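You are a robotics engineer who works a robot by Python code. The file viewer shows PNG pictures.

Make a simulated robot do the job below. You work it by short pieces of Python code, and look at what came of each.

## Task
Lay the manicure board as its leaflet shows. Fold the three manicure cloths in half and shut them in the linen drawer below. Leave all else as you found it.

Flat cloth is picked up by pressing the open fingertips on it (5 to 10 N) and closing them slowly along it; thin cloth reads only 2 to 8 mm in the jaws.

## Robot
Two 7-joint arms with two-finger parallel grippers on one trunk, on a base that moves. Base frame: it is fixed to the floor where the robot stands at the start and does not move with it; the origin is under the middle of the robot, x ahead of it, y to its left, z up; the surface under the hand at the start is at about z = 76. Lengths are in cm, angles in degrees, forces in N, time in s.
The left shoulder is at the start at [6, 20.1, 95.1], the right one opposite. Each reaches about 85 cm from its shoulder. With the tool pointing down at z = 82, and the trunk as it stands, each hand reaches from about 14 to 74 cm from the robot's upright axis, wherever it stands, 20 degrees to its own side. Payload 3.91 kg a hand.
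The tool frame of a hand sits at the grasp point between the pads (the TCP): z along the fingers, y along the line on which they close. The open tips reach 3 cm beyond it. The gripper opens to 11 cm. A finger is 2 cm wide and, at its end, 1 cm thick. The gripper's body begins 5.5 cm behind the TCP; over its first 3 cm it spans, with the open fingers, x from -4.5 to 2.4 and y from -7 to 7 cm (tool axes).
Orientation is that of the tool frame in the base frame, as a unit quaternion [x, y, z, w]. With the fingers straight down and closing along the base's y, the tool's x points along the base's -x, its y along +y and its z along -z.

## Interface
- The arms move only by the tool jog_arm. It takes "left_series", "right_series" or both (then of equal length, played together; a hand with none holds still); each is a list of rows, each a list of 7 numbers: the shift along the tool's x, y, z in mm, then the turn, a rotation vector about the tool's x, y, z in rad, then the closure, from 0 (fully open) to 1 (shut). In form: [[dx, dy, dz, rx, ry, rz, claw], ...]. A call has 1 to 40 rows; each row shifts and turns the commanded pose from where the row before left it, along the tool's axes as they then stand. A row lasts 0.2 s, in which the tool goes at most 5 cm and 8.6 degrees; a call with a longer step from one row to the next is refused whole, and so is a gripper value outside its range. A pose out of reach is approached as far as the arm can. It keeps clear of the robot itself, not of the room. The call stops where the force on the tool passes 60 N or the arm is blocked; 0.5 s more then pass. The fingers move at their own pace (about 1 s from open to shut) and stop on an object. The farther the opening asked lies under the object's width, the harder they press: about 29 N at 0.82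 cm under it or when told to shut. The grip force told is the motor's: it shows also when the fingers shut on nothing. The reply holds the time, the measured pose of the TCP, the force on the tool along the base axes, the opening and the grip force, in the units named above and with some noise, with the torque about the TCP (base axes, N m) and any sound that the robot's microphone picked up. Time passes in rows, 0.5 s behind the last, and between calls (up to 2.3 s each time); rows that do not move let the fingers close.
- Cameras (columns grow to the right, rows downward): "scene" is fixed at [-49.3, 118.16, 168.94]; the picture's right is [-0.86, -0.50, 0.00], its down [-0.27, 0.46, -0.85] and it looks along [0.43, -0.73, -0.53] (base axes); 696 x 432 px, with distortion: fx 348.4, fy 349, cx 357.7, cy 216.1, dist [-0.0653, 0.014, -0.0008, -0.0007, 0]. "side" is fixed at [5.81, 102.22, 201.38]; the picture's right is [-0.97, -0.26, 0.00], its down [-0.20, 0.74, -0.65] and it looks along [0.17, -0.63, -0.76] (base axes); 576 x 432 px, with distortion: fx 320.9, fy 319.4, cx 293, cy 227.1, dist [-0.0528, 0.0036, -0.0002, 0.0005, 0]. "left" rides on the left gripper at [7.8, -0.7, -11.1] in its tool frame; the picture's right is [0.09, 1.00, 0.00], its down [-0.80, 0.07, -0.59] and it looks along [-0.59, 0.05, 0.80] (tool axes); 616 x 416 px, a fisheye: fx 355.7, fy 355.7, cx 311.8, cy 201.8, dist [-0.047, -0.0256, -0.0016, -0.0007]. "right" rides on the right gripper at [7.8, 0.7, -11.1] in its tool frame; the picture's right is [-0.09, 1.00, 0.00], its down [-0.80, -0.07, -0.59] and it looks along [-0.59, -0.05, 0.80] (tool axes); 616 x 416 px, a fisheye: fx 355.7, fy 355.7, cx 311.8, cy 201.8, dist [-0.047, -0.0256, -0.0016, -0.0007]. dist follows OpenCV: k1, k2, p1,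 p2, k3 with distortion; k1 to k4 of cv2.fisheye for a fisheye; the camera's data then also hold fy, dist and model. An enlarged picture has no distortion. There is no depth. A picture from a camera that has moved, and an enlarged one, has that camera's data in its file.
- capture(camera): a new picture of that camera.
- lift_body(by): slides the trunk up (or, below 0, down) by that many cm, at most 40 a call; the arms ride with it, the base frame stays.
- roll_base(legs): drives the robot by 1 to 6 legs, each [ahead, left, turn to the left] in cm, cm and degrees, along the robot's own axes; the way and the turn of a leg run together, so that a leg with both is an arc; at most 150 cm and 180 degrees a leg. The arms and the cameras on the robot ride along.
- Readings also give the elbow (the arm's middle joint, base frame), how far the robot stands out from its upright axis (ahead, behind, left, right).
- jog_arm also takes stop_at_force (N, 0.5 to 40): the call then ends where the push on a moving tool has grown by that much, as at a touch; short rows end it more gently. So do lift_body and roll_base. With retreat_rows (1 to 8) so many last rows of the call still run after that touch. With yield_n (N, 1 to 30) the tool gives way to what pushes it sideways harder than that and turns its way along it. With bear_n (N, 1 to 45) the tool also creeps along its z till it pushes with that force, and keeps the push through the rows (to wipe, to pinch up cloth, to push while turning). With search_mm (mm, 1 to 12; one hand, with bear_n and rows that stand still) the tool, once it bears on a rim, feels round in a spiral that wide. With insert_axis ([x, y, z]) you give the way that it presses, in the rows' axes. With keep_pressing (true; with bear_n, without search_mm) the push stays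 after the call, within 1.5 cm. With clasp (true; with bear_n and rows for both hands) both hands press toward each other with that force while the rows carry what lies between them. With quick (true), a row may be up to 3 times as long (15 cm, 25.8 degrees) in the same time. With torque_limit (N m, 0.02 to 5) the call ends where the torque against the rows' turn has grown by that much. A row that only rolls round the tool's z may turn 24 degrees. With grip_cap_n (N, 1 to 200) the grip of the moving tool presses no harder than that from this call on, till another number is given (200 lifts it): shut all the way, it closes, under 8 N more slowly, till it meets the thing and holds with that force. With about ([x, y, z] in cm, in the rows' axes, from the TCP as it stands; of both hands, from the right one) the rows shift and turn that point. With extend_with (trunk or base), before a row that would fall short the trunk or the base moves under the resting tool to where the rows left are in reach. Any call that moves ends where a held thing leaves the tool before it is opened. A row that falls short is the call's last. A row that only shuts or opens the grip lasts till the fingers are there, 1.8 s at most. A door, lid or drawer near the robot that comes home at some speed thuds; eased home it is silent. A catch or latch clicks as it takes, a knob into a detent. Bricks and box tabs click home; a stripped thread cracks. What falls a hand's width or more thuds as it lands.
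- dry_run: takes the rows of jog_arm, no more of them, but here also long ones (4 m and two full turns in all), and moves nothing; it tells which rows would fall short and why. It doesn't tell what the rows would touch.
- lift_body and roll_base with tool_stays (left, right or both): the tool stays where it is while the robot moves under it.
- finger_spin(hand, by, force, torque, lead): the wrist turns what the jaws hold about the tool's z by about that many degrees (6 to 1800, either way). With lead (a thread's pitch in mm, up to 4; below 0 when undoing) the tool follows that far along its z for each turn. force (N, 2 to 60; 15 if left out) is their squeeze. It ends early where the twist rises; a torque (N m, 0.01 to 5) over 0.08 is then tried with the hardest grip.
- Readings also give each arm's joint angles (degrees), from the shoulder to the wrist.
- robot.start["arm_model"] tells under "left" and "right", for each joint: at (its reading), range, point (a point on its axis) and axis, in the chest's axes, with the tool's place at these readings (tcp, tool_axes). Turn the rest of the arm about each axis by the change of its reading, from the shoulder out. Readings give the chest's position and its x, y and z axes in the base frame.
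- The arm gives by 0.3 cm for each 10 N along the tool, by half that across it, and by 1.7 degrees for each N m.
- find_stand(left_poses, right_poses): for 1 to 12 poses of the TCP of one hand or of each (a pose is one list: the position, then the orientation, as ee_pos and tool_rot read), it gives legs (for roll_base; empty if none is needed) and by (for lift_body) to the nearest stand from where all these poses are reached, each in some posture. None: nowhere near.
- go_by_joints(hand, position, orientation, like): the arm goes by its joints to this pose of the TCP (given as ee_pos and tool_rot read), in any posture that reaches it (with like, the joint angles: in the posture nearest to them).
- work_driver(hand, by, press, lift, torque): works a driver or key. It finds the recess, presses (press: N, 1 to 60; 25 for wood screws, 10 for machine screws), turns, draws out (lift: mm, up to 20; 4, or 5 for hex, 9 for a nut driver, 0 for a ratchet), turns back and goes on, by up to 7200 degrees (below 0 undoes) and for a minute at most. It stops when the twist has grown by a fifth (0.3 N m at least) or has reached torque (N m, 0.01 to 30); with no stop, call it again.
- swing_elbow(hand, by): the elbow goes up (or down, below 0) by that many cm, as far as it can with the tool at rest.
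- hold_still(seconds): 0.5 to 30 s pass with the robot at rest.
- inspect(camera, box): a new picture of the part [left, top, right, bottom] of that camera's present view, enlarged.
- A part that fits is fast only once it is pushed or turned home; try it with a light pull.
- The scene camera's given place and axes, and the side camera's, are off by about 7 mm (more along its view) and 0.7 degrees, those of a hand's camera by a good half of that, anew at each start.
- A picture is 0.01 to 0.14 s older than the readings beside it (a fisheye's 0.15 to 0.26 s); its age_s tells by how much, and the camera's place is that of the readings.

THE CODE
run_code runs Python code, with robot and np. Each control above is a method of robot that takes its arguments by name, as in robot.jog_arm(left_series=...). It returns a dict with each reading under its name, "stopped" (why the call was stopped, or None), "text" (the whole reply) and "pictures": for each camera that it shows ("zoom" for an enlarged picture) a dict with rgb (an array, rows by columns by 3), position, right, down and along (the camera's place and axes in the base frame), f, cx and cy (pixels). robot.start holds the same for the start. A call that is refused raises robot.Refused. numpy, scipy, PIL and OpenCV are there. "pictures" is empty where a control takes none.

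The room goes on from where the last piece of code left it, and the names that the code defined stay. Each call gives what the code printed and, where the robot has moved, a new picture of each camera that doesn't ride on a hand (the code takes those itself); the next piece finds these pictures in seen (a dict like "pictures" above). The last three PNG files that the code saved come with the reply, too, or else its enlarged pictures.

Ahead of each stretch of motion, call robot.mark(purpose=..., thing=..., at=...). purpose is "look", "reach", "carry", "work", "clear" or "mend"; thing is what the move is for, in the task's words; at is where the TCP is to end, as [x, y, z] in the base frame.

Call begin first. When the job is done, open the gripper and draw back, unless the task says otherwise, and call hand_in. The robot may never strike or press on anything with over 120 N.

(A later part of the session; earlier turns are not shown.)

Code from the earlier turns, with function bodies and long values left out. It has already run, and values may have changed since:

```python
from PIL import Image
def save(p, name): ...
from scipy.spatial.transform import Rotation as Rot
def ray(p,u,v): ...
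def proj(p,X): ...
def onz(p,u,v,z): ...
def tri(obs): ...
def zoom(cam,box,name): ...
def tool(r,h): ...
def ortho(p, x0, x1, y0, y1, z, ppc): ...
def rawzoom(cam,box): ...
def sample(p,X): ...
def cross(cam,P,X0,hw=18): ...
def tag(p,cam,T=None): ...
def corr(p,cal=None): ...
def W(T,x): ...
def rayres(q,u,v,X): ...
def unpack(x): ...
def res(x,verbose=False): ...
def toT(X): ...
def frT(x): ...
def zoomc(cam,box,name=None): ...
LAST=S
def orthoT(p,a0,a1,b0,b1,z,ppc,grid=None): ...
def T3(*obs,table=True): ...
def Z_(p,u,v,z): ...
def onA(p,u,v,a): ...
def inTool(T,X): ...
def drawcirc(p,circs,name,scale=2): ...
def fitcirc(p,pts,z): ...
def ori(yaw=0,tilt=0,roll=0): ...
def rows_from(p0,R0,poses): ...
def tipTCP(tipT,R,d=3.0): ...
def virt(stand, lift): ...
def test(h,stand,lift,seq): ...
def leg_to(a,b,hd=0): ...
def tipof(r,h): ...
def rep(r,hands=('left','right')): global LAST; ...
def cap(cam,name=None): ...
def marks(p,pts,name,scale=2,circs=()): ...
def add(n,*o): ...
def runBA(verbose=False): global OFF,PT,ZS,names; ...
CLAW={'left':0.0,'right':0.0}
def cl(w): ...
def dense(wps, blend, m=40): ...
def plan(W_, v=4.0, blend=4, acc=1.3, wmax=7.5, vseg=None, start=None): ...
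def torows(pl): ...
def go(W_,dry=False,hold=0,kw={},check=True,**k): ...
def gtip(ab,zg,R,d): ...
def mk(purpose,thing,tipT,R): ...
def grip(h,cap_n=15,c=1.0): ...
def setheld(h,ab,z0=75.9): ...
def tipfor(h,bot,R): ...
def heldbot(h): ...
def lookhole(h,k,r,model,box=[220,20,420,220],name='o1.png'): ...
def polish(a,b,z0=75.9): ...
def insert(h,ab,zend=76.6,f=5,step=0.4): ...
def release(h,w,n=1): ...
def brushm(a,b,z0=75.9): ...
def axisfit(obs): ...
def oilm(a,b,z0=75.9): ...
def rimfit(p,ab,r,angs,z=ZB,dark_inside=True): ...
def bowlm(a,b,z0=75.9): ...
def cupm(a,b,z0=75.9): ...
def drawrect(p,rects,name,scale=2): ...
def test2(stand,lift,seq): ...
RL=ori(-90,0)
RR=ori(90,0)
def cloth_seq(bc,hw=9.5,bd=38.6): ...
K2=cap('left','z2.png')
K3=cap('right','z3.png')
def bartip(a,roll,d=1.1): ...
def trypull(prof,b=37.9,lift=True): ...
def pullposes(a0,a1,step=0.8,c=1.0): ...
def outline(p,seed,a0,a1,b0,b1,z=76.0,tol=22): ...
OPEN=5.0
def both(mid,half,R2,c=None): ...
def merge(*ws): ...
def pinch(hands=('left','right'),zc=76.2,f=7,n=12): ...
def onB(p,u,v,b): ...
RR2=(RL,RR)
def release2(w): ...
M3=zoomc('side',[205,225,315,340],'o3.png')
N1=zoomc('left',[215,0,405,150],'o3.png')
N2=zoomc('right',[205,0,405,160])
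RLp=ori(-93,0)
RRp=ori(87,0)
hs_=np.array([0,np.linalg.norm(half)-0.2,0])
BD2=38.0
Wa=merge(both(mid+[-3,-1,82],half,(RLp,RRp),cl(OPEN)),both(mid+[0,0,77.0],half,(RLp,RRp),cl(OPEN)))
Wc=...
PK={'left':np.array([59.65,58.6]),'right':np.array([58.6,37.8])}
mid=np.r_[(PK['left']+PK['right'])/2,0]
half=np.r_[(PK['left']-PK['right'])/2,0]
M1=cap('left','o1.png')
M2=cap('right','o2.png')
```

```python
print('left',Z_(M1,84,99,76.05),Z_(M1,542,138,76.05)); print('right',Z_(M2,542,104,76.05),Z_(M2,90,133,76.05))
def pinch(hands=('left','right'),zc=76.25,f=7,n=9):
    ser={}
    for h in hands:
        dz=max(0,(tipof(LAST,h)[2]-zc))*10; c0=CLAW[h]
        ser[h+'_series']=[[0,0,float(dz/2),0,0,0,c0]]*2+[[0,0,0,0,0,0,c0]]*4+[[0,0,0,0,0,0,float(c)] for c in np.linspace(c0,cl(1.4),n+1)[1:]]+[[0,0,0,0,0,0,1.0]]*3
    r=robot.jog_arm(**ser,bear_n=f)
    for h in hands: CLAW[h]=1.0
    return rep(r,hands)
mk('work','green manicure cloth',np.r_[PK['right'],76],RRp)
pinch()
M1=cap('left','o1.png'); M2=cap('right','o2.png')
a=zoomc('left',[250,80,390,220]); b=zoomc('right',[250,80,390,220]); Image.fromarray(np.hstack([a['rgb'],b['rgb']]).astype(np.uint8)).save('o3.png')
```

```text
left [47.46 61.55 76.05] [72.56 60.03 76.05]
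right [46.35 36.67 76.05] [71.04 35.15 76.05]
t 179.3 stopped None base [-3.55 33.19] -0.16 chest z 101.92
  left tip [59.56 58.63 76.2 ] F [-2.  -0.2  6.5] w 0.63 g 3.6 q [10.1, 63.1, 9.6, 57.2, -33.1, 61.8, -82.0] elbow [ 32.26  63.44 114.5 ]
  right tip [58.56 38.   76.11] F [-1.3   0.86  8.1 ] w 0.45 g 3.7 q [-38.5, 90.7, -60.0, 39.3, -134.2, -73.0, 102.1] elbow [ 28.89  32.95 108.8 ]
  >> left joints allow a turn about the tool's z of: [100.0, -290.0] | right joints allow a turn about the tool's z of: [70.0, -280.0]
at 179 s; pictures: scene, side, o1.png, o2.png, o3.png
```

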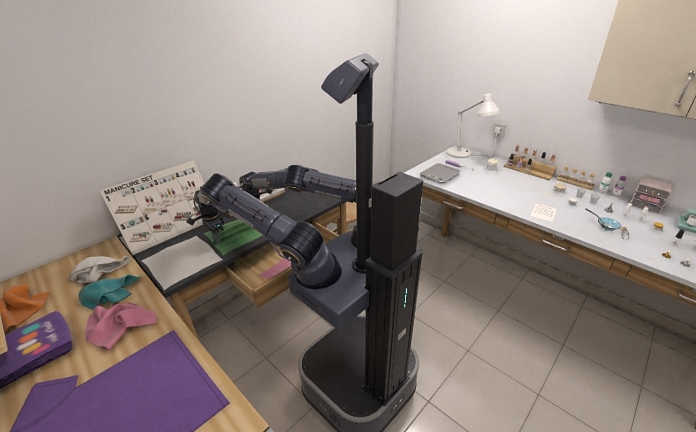

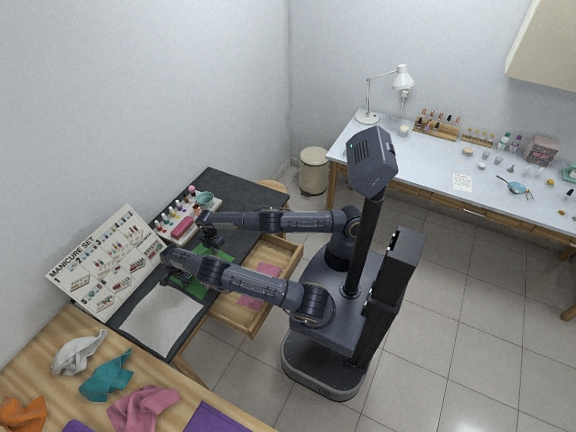

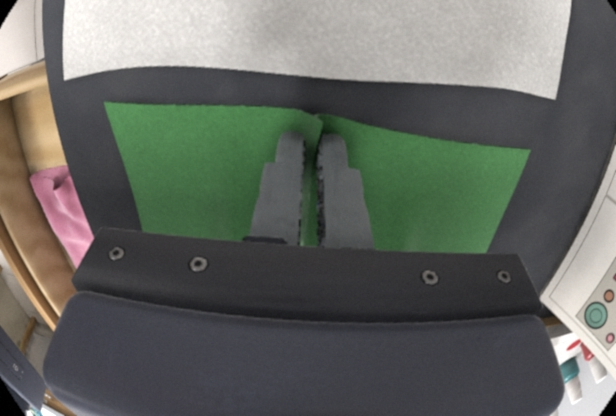

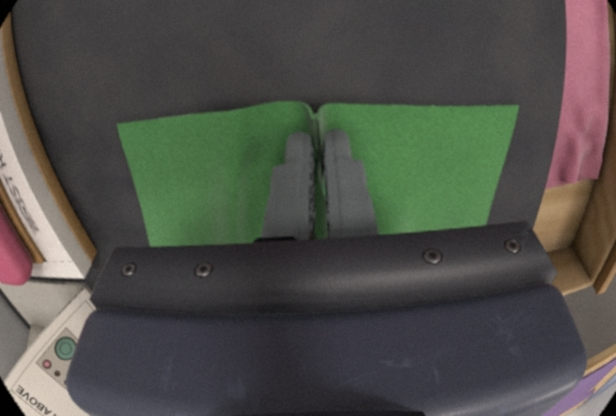

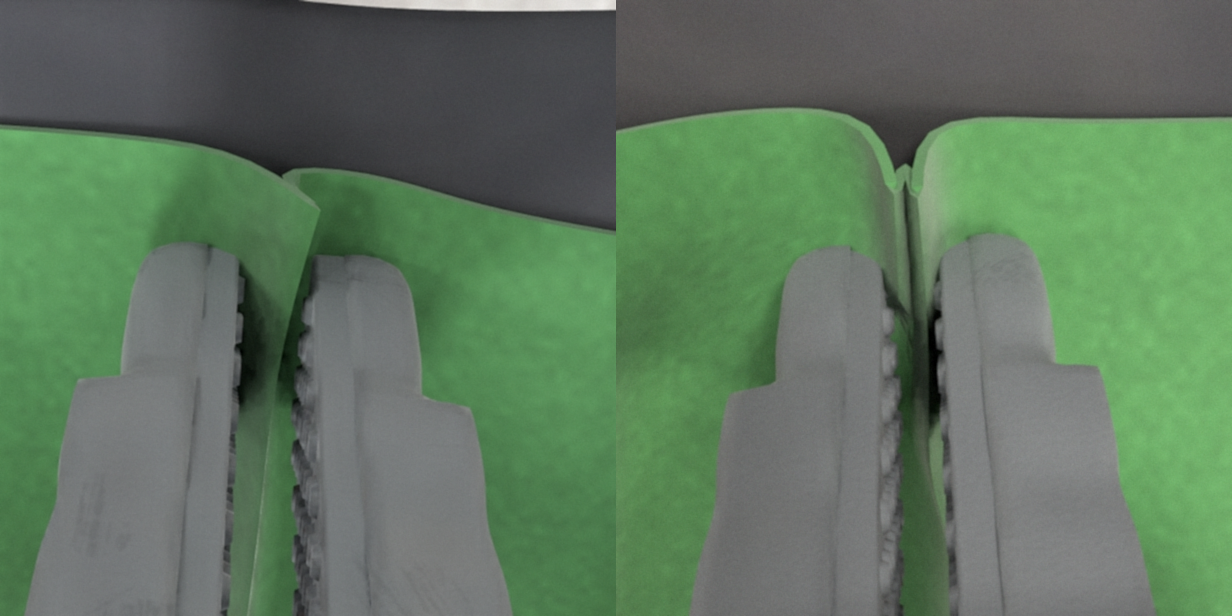

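```python
print('left',Z_(M1,104,102,76.05),Z_(M1,530,150,76.05)); print('right',Z_(M2,518,105,76.05),Z_(M2,117,124,76.05))
mid=(tipof(LAST,'left')+tipof(LAST,'right'))/2; half=(tipof(LAST,'left')-tipof(LAST,'right'))/2; half[2]=0; mid[2]=0
mk('work','green manicure cloth',mid-half+[0,0,89.5],RRp)
go(merge(both(mid+[-0.3,0,89.5],half*0.99,(RLp,RRp))),v=2.0,hold=1)
M1=cap('left'); M2=cap('right'); Image.fromarray(np.hstack([M1['rgb'],M2['rgb']]).astype(np.uint8)).save('o1.png')
N1=zoomc('left',[245,10,395,160]); N2=zoomc('right',[245,10,395,160]); Image.fromarray(np.hstack([N1['rgb'],N2['rgb']]).astype(np.uint8)).save('o2.png')
M3=zoomc('scene',[190,185,280,265],'o3.png')
```

```text
left [49.27 61.39 76.05] [71.13 59.54 76.05]
right [48.67 36.48 76.05] [68.26 34.93 76.05]
10 rows
t 181.5 stopped None base [-3.55 33.19] -0.16 chest z 101.92
  left tip [59.37 58.65 89.29] F [ 0.16 -0.27 -0.3 ] w 0.24 g 28.8 q [6.8, 52.2, 11.8, 54.2, -29.7, 76.3, -84.4] elbow [ 29.12  63.31 120.3 ]
  right tip [58.26 38.03 89.15] F [ 0.31  0.47 -0.1 ] w 0.28 g 28.9 q [-41.9, 80.6, -64.1, 36.4, -136.5, -86.1, 103.9] elbow [ 27.25  32.   114.8 ]
  >> left joints allow a turn about the tool's z of: [90.0, -280.0] | right joints allow a turn about the tool's z of: [70.0, -280.0]
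at 182 s; pictures: scene, side, o1.png, o2.png, o3.png
```

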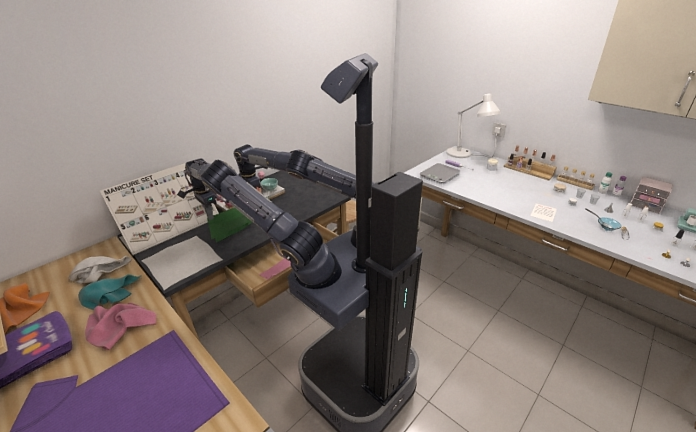

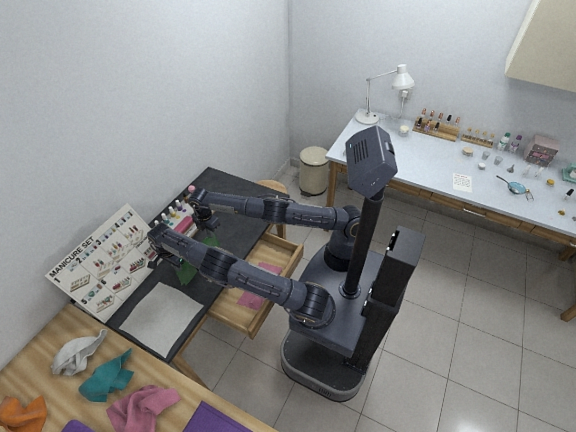

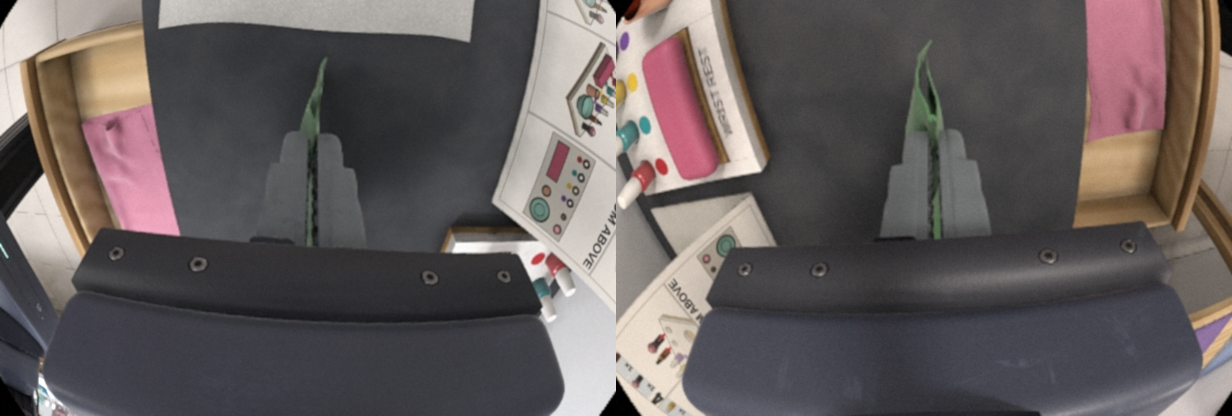

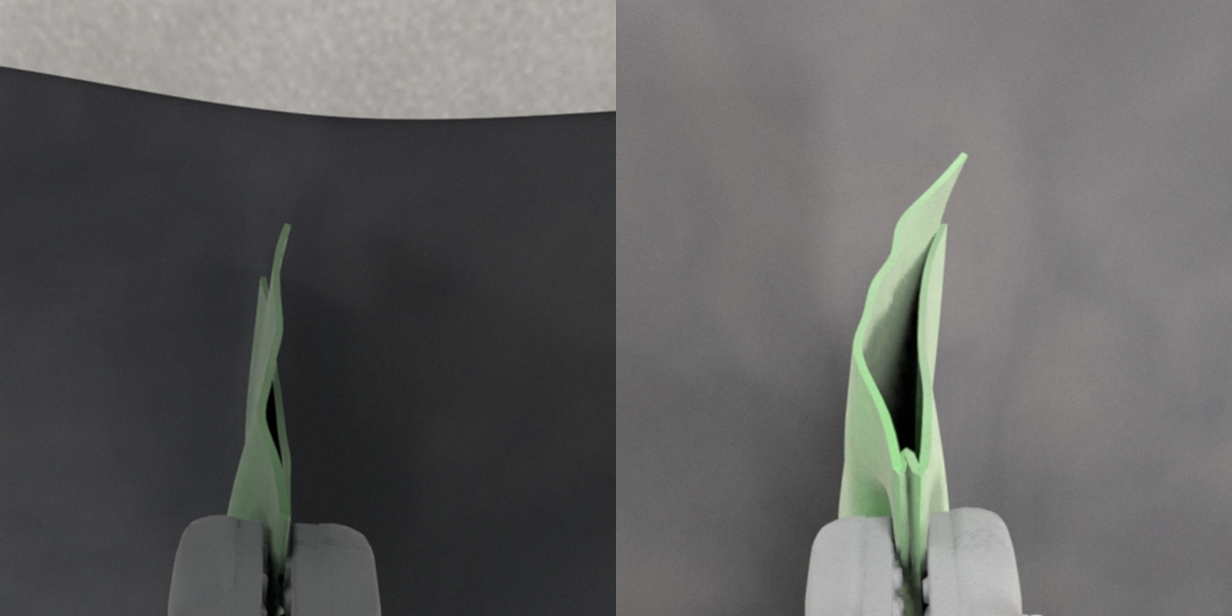

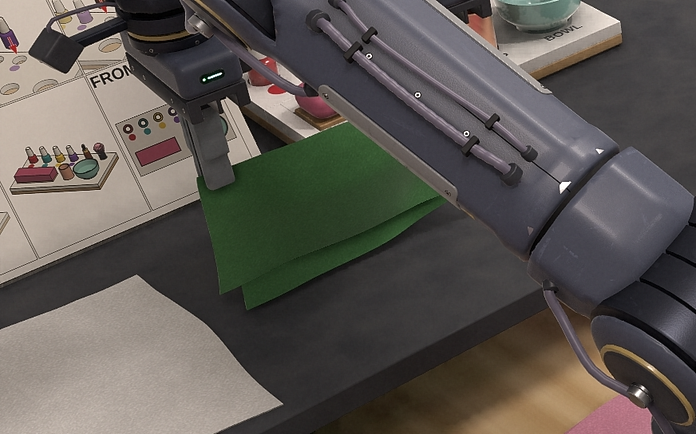

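```python
N1=zoomc('left',[245,10,395,160]); N2=zoomc('right',[245,10,395,160]); Image.fromarray(np.hstack([N1['rgb'],N2['rgb']]).astype(np.uint8)).save('o1.png')
M4=zoomc('scene',[200,198,260,250],'o2.png'); M5=zoomc('side',[160,222,230,295],'o3.png')
for uv in ((220,294),(247,310),(197,178),(440,203)): print(onA(M3,*uv,59.3))
```

```text
[59.3  60.74 79.16]
[59.3  59.01 76.59]
[59.3  59.98 90.  ]
[59.3  40.4  78.11]
at 182 s; pictures: o1.png, o2.png, o3.png
```

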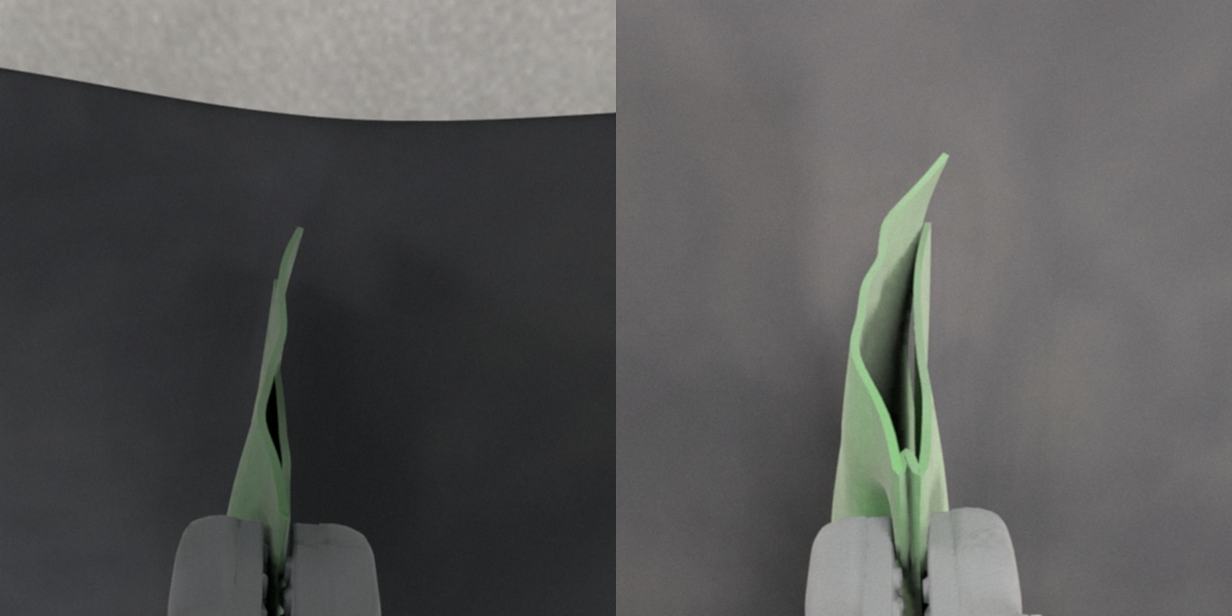

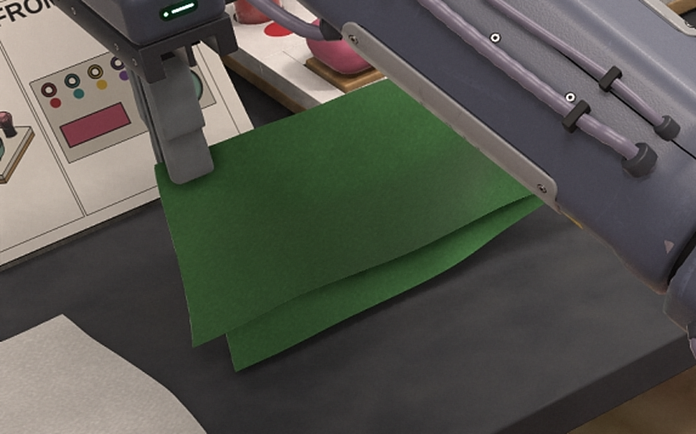

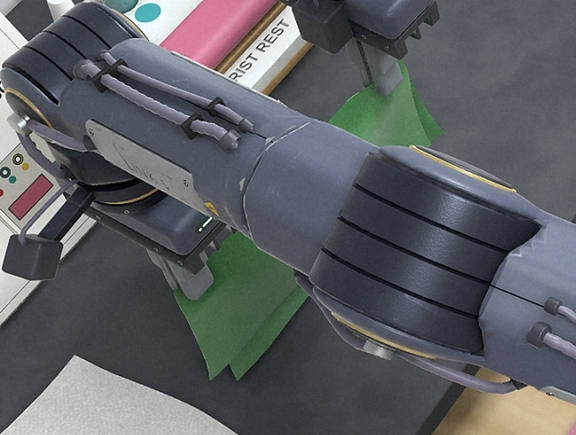

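```python
hs_=np.array([0,np.linalg.norm(half)*0.99-0.05,0])
Wc=merge(both(mid+[-3,-1.5,90.8],half*0.99,(RLp,RRp)),both([43.6,BD2,90.3],hs_,RR2),both([43.3,BD2,78.3],hs_,RR2),both([41.8,BD2,76.7],hs_,RR2),both([31.3,BD2,66.8],hs_,RR2))
mk('carry','green manicure cloth',np.array([31.3,BD2,66.8])-hs_,RR)
go(Wc,blend=[0,2,4,1.0,1.0,0],v=3.0,vseg=[3,3,2,1.3,1.3],acc=0.8)
M1=cap('left','o1.png'); M2=cap('right','o2.png'); M3=zoomc('side',[215,255,295,325],'o3.png')
```

```text
28 rows
t 188.9 stopped None base [-3.55 33.19] -0.16 chest z 101.92
  left tip [31.31 48.28 66.7 ] F [0.1  0.02 0.1 ] w 0.24 g 29.0 q [-19.2, 59.3, -19.3, 122.6, -53.7, 4.2, -27.9] elbow [ 29.96  50.21 121.4 ]
  right tip [31.24 27.84 66.86] F [ 0.12 -0.08  0.4 ] w 0.28 g 29.1 q [-52.5, 73.6, -36.7, 116.4, -110.5, -20.4, 56.2] elbow [ 22.16  33.92 119.7 ]
  >> left joints allow a turn about the tool's z of: [170.0, -260.0] | right joints allow a turn about the tool's z of: [120.0, -270.0]
at 189 s; pictures: scene, side, o1.png, o2.png, o3.png
```

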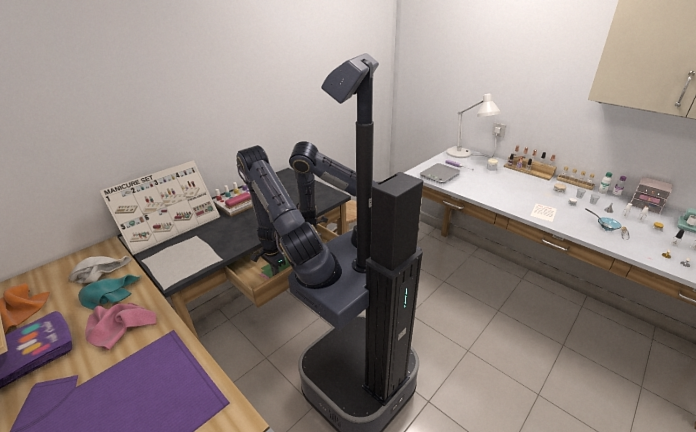

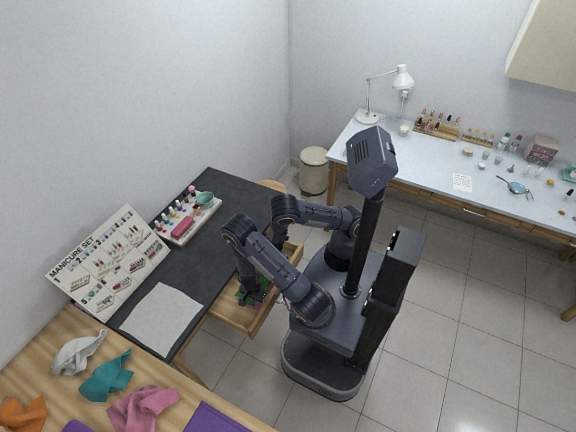

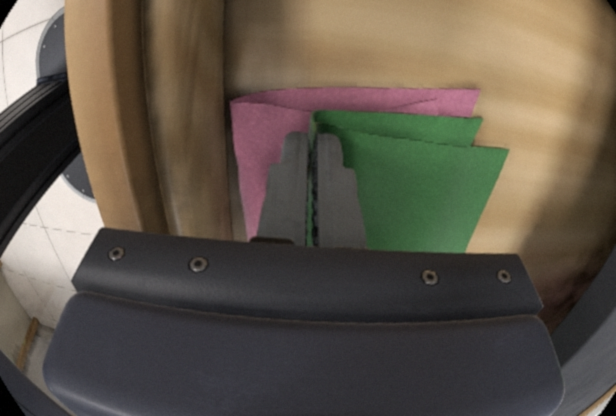

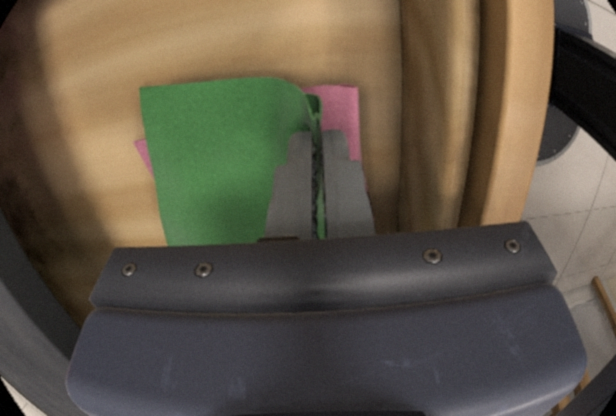

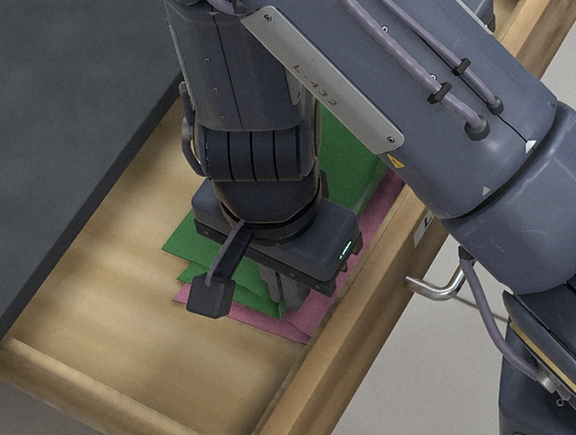

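```python
mk('clear','green manicure cloth',np.array([35,BD2,81])-hs_,RR)
release2(3.4)
go(merge(both([31.3,BD2,73],hs_,RR2),both([35,BD2,81],hs_,RR2,cl(4.5))),blend=3,v=3,hold=1)
N1=zoomc('left',[215,0,425,170]); N2=zoomc('right',[195,0,405,170]); Image.fromarray(np.hstack([N1['rgb'],N2['rgb']]).astype(np.uint8)).save('o1.png')
Image.fromarray(np.hstack([np.asarray(orthoT(N1,24,46,38,56,65.7,35,2)),np.asarray(orthoT(N2,24,46,20,38,65.7,35,2))])).save('o2.png')
M3=zoomc('side',[225,265,285,320],'o3.png')
```

```text
t 189.9 stopped None base [-3.55 33.19] -0.16 chest z 101.92
  left tip [31.32 48.25 66.75] F [ 0.1   0.02 -0.1 ] w 3.43 g 0.0 q [-19.0, 59.2, -19.1, 122.6, -53.7, 4.4, -28.0] elbow [ 29.94  50.31 121.4 ]
  right tip [31.26 27.93 66.86] F [0.71 0.04 0.6 ] w 3.39 g 0.0 q [-52.7, 73.8, -36.9, 116.3, -110.7, -20.7, 56.6] elbow [ 22.14  34.02 119.7 ]
  >> left joints allow a turn about the tool's z of: [170.0, -260.0] | right joints allow a turn about the tool's z of: [120.0, -270.0]
9 rows
t 192.3 stopped None base [-3.55 33.19] -0.16 chest z 101.92
  left tip [34.97 48.22 80.95] F [ 0.14  0.33 -0.2 ] w 4.62 g 0.1 q [-6.6, 33.0, 4.0, 119.6, -38.0, 37.3, -47.2] elbow [ 20.82  61.   129.3 ]
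  right tip [35.   27.86 81.02] F [0.16 0.24 0.4 ] w 4.58 g 0.1 q [-69.2, 62.6, -60.7, 113.6, -131.7, -46.0, 73.7] elbow [ 13.04  34.1  126.2 ]
  >> left joints allow a turn about the tool's z of: [150.0, -230.0] | right joints allow a turn about the tool's z of: [110.0, -270.0]
at 192 s; pictures: scene, side, o1.png, o2.png, o3.png
```

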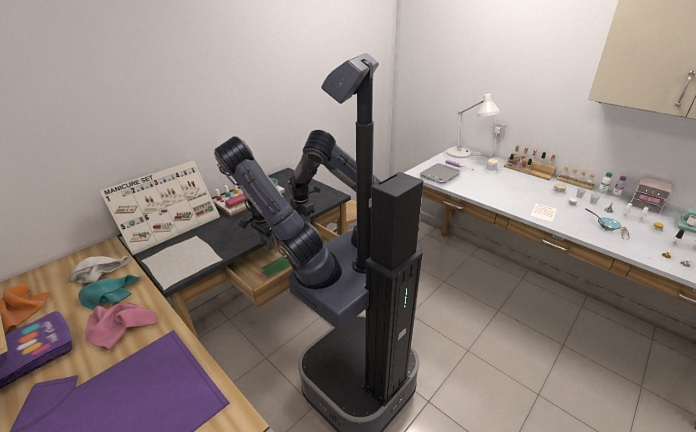

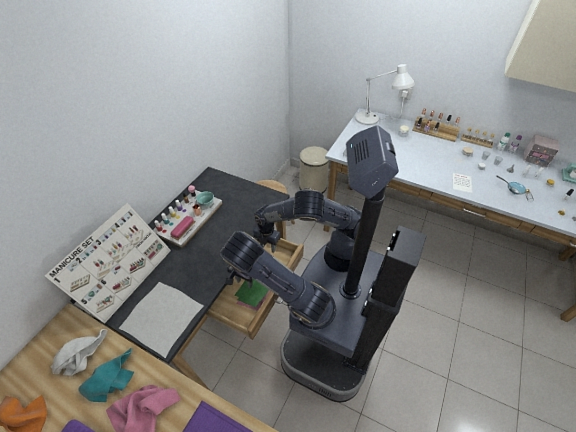

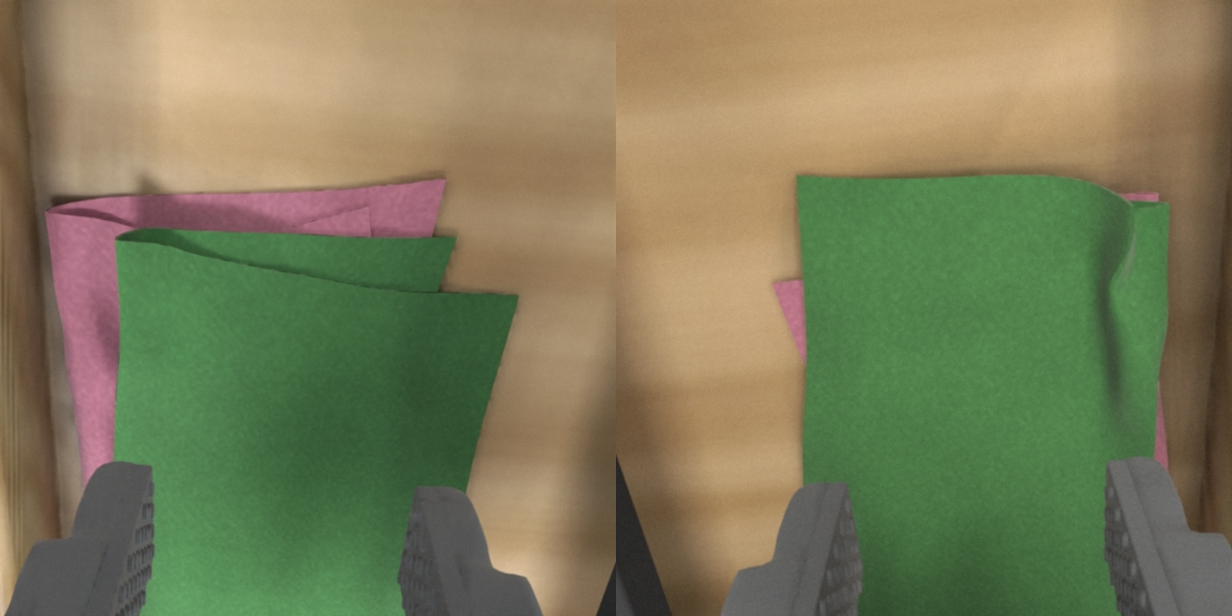

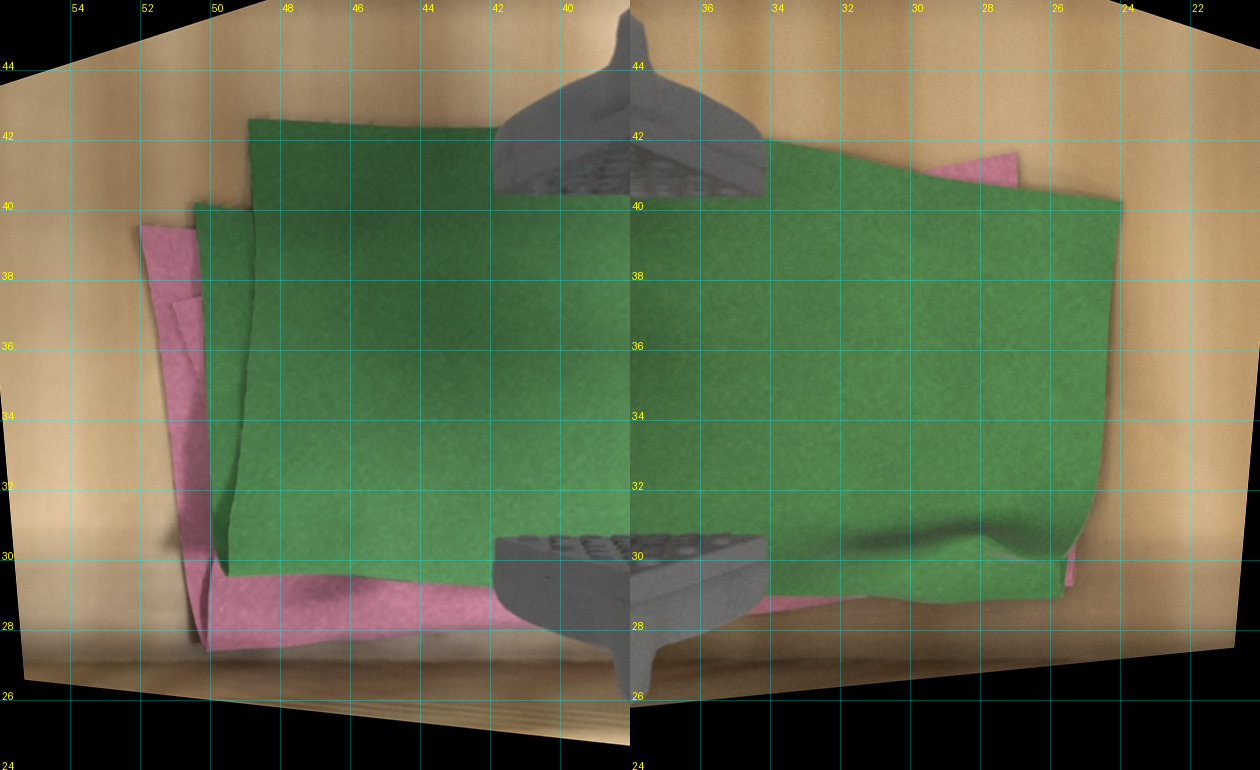

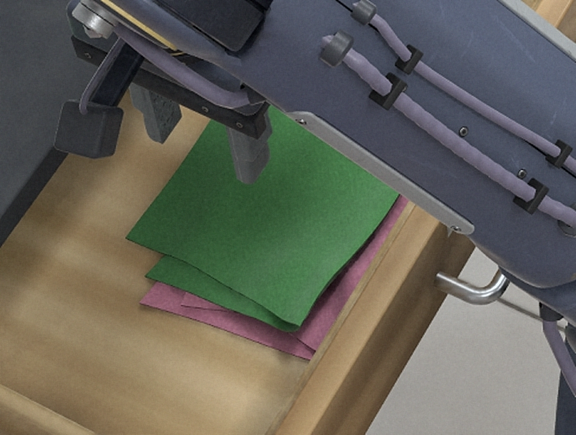

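```python
print('wood table legs',Z_(K3,509,170,0),Z_(K3,528,169,0),'edge',Z_(K2,566,10,76),Z_(K2,610,100,76))
def white_seq(extra):
    pts=[(56,75,82),(59.4,75,76),(59.4,75,90),(50,60,91),(43.6,38,90),(43.3,38,78),(31.3,38,67.5),(32,38,80)]
    s={'left':[([a,b+10.2,z],RL) for a,b,z in pts],'right':[([a,b-10.2,z],RR) for a,b,z in pts]}
    cs=[(bartip(20.6,3)[0]+[0,0,11],bartip(20.6,3)[1])]+[bartip(a,r) for a,r in ((20.6,3),(28,-1),(34,-15),(41,-39),(44.6,-45))]+[(np.array([39,38,74]),ori(90,0,-45))]
    if extra=='right':
        s['right']+=cs; s['left']+=[([36,70,86],RL)]*len(cs)
    if extra=='left':
        fl=lambda R:R*Rot.from_euler('z',np.pi)
        s['left']+=[(p,fl(R)) for p,R in cs]; s['right']+=[([38,12,86],RR)]*len(cs)
    return s
for st in ((-4,59,0),(-4,61,0),(-4.5,62,0)):
    for e in (None,'right','left'):
        try: print(st,e,test2(st,0,white_seq(e))[:230])
        except robot.Refused as x: print(st,e,'refused',x)
```

```text
wood table legs [-19.68  93.18   0.  ] [-29.16  92.98  -0.  ] edge [47.31 88.77 76.  ] [60.27 91.28 76.  ]
(-4, 59, 0) None every row is in reach
(-4, 59, 0) right every row is in reach
(-4, 59, 0) left every row is in reach
(-4, 61, 0) None every row is in reach
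(-4, 61, 0) right every row is in reach
(-4, 61, 0) left every row is in reach
(-4.5, 62, 0) None every row is in reach
(-4.5, 62, 0) right every row is in reach
(-4.5, 62, 0) left every row is in reach
at 192 s; pictures: scene, side
```

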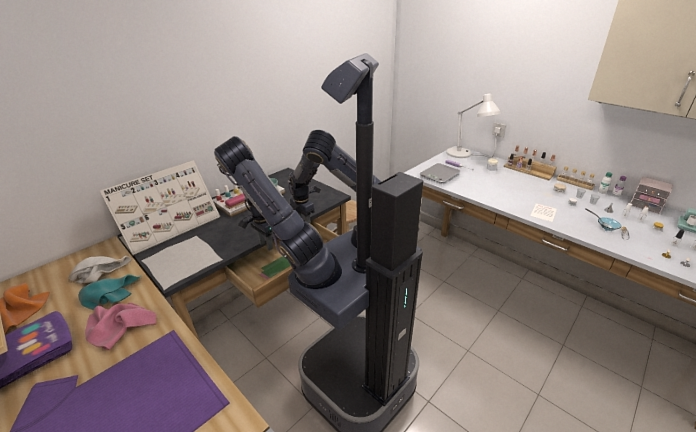

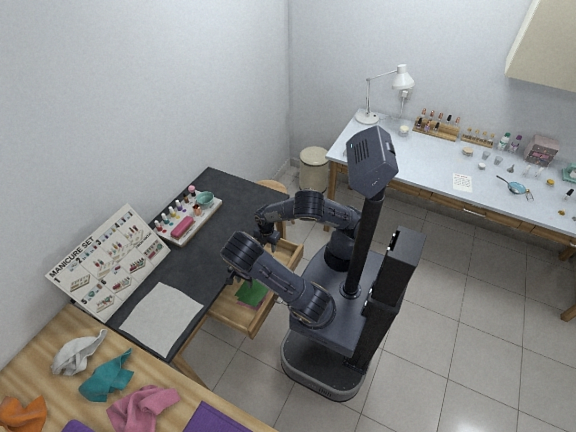

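```python
PK={'left':np.array([59.25,85.4]),'right':np.array([59.45,64.7])}; RLp=ori(-89.5,0); RRp=ori(90.5,0)
mk('reach','white manicure cloth',np.r_[PK['right'],76],RRp)
rep(robot.roll_base(legs=[leg_to(-3.8,60.5)]))
mid=np.r_[(PK['left']+PK['right'])/2,0]; half=np.r_[(PK['left']-PK['right'])/2,0]
go(merge(both(mid+[-2,-0.7,82.5],half,(RLp,RRp),cl(OPEN)),both(mid+[0,0,77.6],half,(RLp,RRp),cl(OPEN))),blend=4,hold=1)
M1=cap('left','o1.png'); M2=cap('right','o2.png')
for h in ('left','right'): print(h,toT(tool(LAST,h)[1].apply([0,0,1]))*57.3)
```

```text
t 194.6 stopped None base [-3.76 60.62] -0.06 chest z 101.92
  left tip [34.61 75.84 80.94] F [0.29 0.06 0.1 ] w 4.62 g 0.0 q [-6.6, 32.9, 4.0, 119.7, -38.0, 37.2, -47.2] elbow [ 20.39  88.57 129.3 ]
  right tip [34.72 55.48 81.03] F [0.47 0.2  0.2 ] w 4.58 g 0.1 q [-69.2, 62.6, -60.8, 113.6, -131.7, -46.0, 73.7] elbow [ 12.83  61.61 126.21]
12 rows
t 197.8 stopped None base [-3.76 60.61] -0.06 chest z 101.92
  left tip [59.29 85.32 77.6 ] F [-0.14  0.18  0.  ] w 4.9 g 0.1 q [8.1, 61.9, 8.0, 57.3, -30.6, 63.0, -79.5] elbow [ 31.68  90.26 115.5 ]
  right tip [59.48 64.62 77.6 ] F [0.61 0.02 0.5 ] w 4.9 g 0.0 q [-36.6, 90.1, -61.4, 35.6, -134.7, -76.0, 99.5] elbow [ 29.3   59.46 108.8 ]
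  >> left joints allow a turn about the tool's z of: [100.0, -280.0] | right joints allow a turn about the tool's z of: [70.0, -280.0]
left [ -0.14  -0.18 -57.3 ]
right [  0.03  -0.32 -57.3 ]
at 198 s; pictures: scene, side, o1.png, o2.png
```

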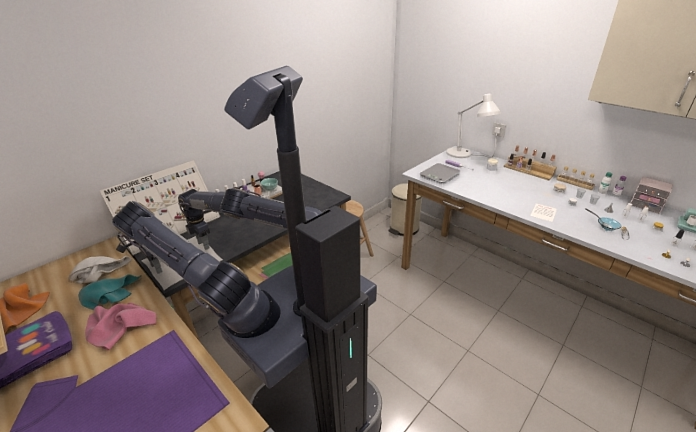

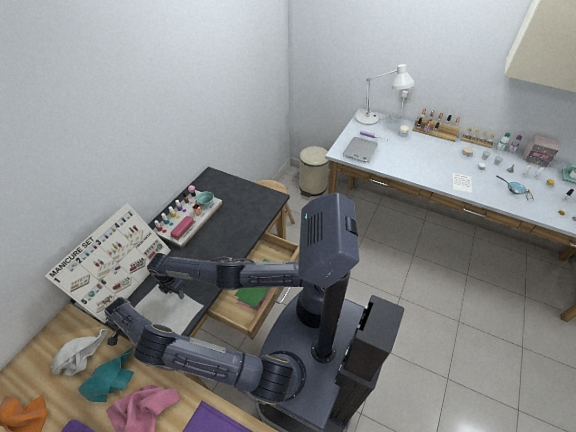

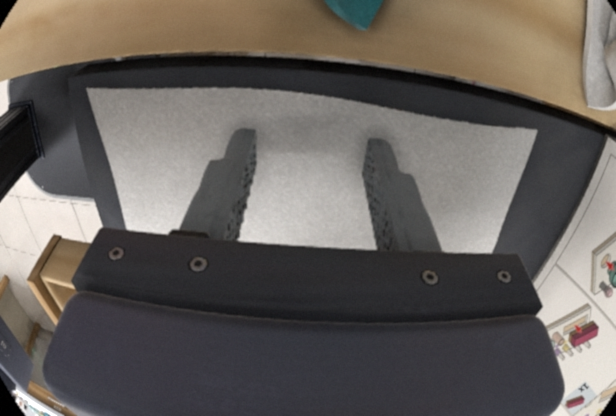

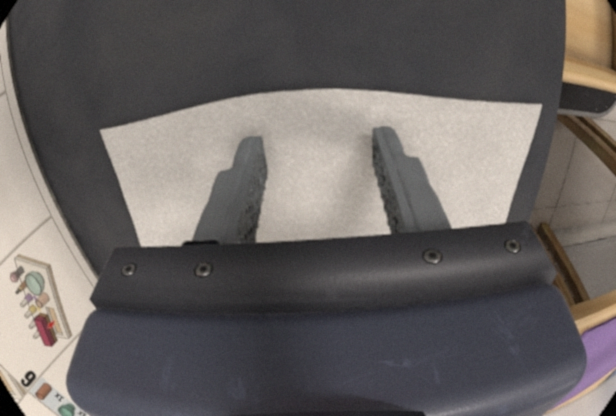

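```python
cL=np.array([Z_(M1,87,88,76.05),Z_(M1,537,130,76.05)]); cR=np.array([Z_(M2,542,104,76.05),Z_(M2,100,129,76.05)]); print(cL,cR,cL.mean(0),cR.mean(0), Z_(M1,312,94,76.05),Z_(M2,316,89,76.05))
def pinch_at(tg,f=7,n=9,zc=76.25):
    ser={}
    for h,(ab,R) in tg.items():
        p0,R_=tool(LAST,h); c0=CLAW[h]; p1=tipTCP(np.r_[ab,zc],R); pm=(p0+p1)/2; pm[:2]=p1[:2]
        ser[h+'_series']=rows_from(p0,R_,[(pm,R,c0),(pm*0.3+p1*0.7,R,c0),(p1,R,c0)])+[[0,0,0,0,0,0,c0]]*4+[[0,0,0,0,0,0,float(c)] for c in np.linspace(c0,cl(1.4),n+1)[1:]]+[[0,0,0,0,0,0,1.0]]*3
    r=robot.jog_arm(**ser,bear_n=f)
    for h in tg: CLAW[h]=1.0
    return rep(r,list(tg))
```

```text
[[46.8  87.93 76.05]
 [71.92 87.63 76.05]] [[46.93 62.98 76.05]
 [71.73 62.7  76.05]] [59.36 87.78 76.05] [59.33 62.84 76.05] [59.07 87.6  76.05] [59.51 62.25 76.05]
at 198 s; pictures: none, as the robot has not moved
```

```python
mk('work','white manicure cloth',[59.3,64.9,76],ori(90,0))
RLp=ori(-90,0); RRp=ori(90,0)
pinch_at({'left':([59.45,85.3],RLp),'right':([59.35,64.9],RRp)})
M1=cap('left','o1.png'); M2=cap('right','o2.png')
a=zoomc('left',[250,80,390,220]); b=zoomc('right',[250,80,390,220]); Image.fromarray(np.hstack([a['rgb'],b['rgb']]).astype(np.uint8)).save('o3.png')
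```

```text
t 206.9 stopped None base [-3.76 60.61] -0.06 chest z 101.93
  left tip [59.39 85.29 76.19] F [-4.37 -1.1   7.7 ] w 0.7 g 5.4 q [8.2, 63.6, 7.5, 56.6, -30.9, 61.7, -79.2] elbow [ 32.14  90.05 114.6 ]
  right tip [59.28 64.97 76.12] F [-0.4   1.96  6.3 ] w 0.24 g 28.9 q [-36.2, 91.6, -61.2, 35.4, -133.8, -74.7, 99.4] elbow [ 29.47  59.6  107.9 ]
  >> left joints allow a turn about the tool's z of: [100.0, -280.0] | right joints allow a turn about the tool's z of: [70.0, -280.0]
at 207 s; pictures: scene, side, o1.png, o2.png, o3.png
```

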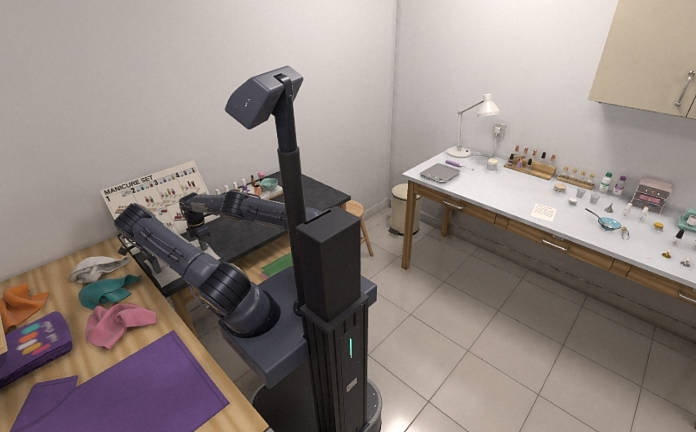

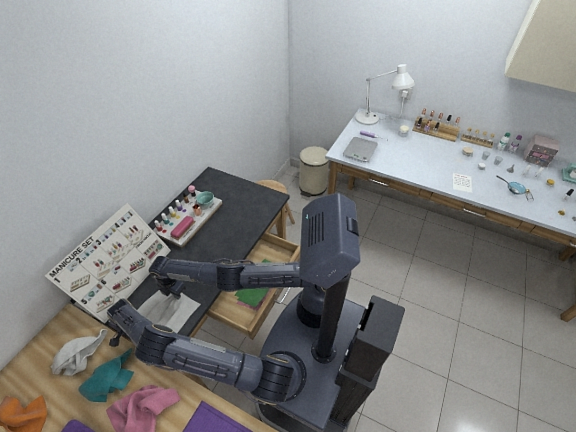

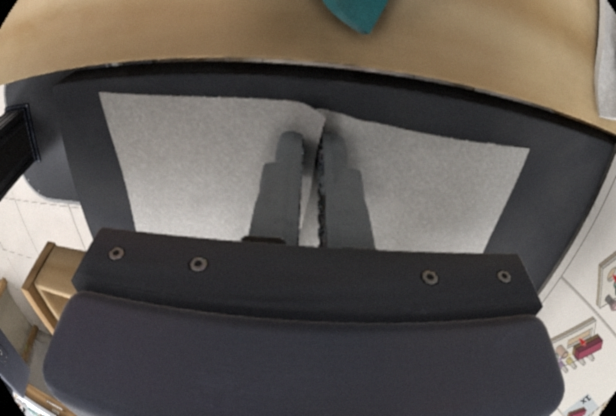

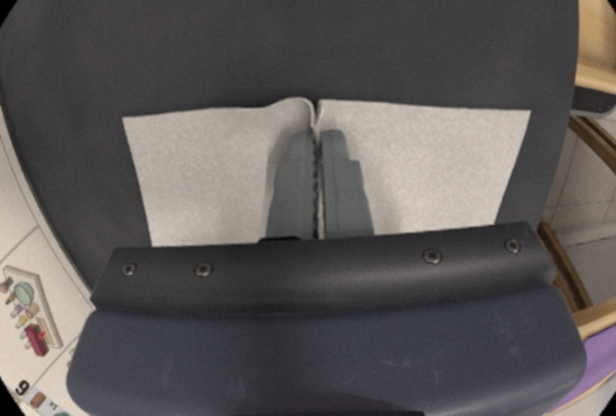

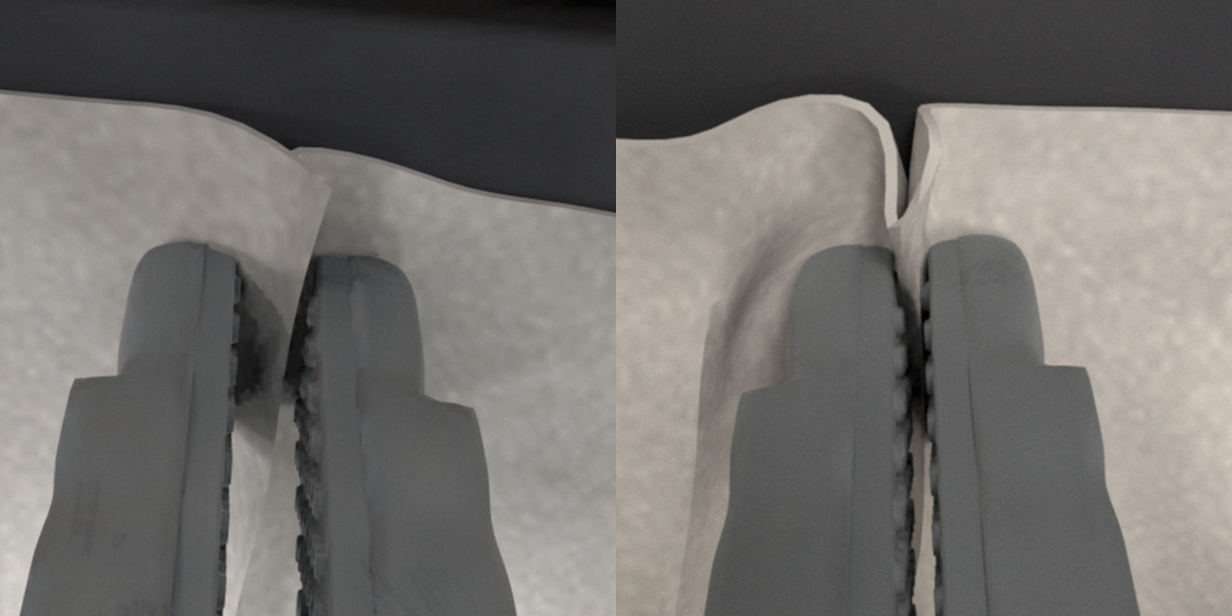

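```python
print('left',Z_(M1,99,92,76.05),Z_(M1,529,149,76.05)); print('right',Z_(M2,531,111,76.05),Z_(M2,122,117,76.05))
mid=(tipof(LAST,'left')+tipof(LAST,'right'))/2; half=(tipof(LAST,'left')-tipof(LAST,'right'))/2; half[2]=0; mid[2]=0
mk('work','white manicure cloth',mid-half+[0,0,90],RRp)
go(merge(both(mid+[-0.3,0,90],half*0.99,(RLp,RRp))),v=2.0,hold=1)
N1=zoomc('left',[245,10,395,160]); N2=zoomc('right',[245,10,395,160]); Image.fromarray(np.hstack([N1['rgb'],N2['rgb']]).astype(np.uint8)).save('o1.png')
M4=zoomc('scene',[120,205,230,295],'o2.png'); M5=zoomc('side',[110,265,210,350],'o3.png')
```

```text
left [48.74 88.05 76.05] [70.79 86.92 76.05]
right [48.57 63.17 76.05] [68.7  62.15 76.05]
10 rows
t 209.2 stopped None base [-3.76 60.61] -0.06 chest z 101.92
  left tip [59.11 85.22 89.74] F [ 0.1   0.02 -0.1 ] w 0.21 g 28.6 q [4.2, 52.2, 9.3, 53.9, -28.4, 76.5, -81.2] elbow [ 28.82  89.78 120.7 ]
  right tip [58.98 64.92 89.73] F [ 0.69  0.14 -0.2 ] w 0.24 g 29.4 q [-39.0, 81.1, -64.9, 31.6, -135.6, -88.7, 101.8] elbow [ 28.16  58.52 114.1 ]
  >> left joints allow a turn about the tool's z of: [100.0, -280.0] | right joints allow a turn about the tool's z of: [70.0, -280.0]
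at 210 s; pictures: scene, side, o1.png, o2.png, o3.png
```

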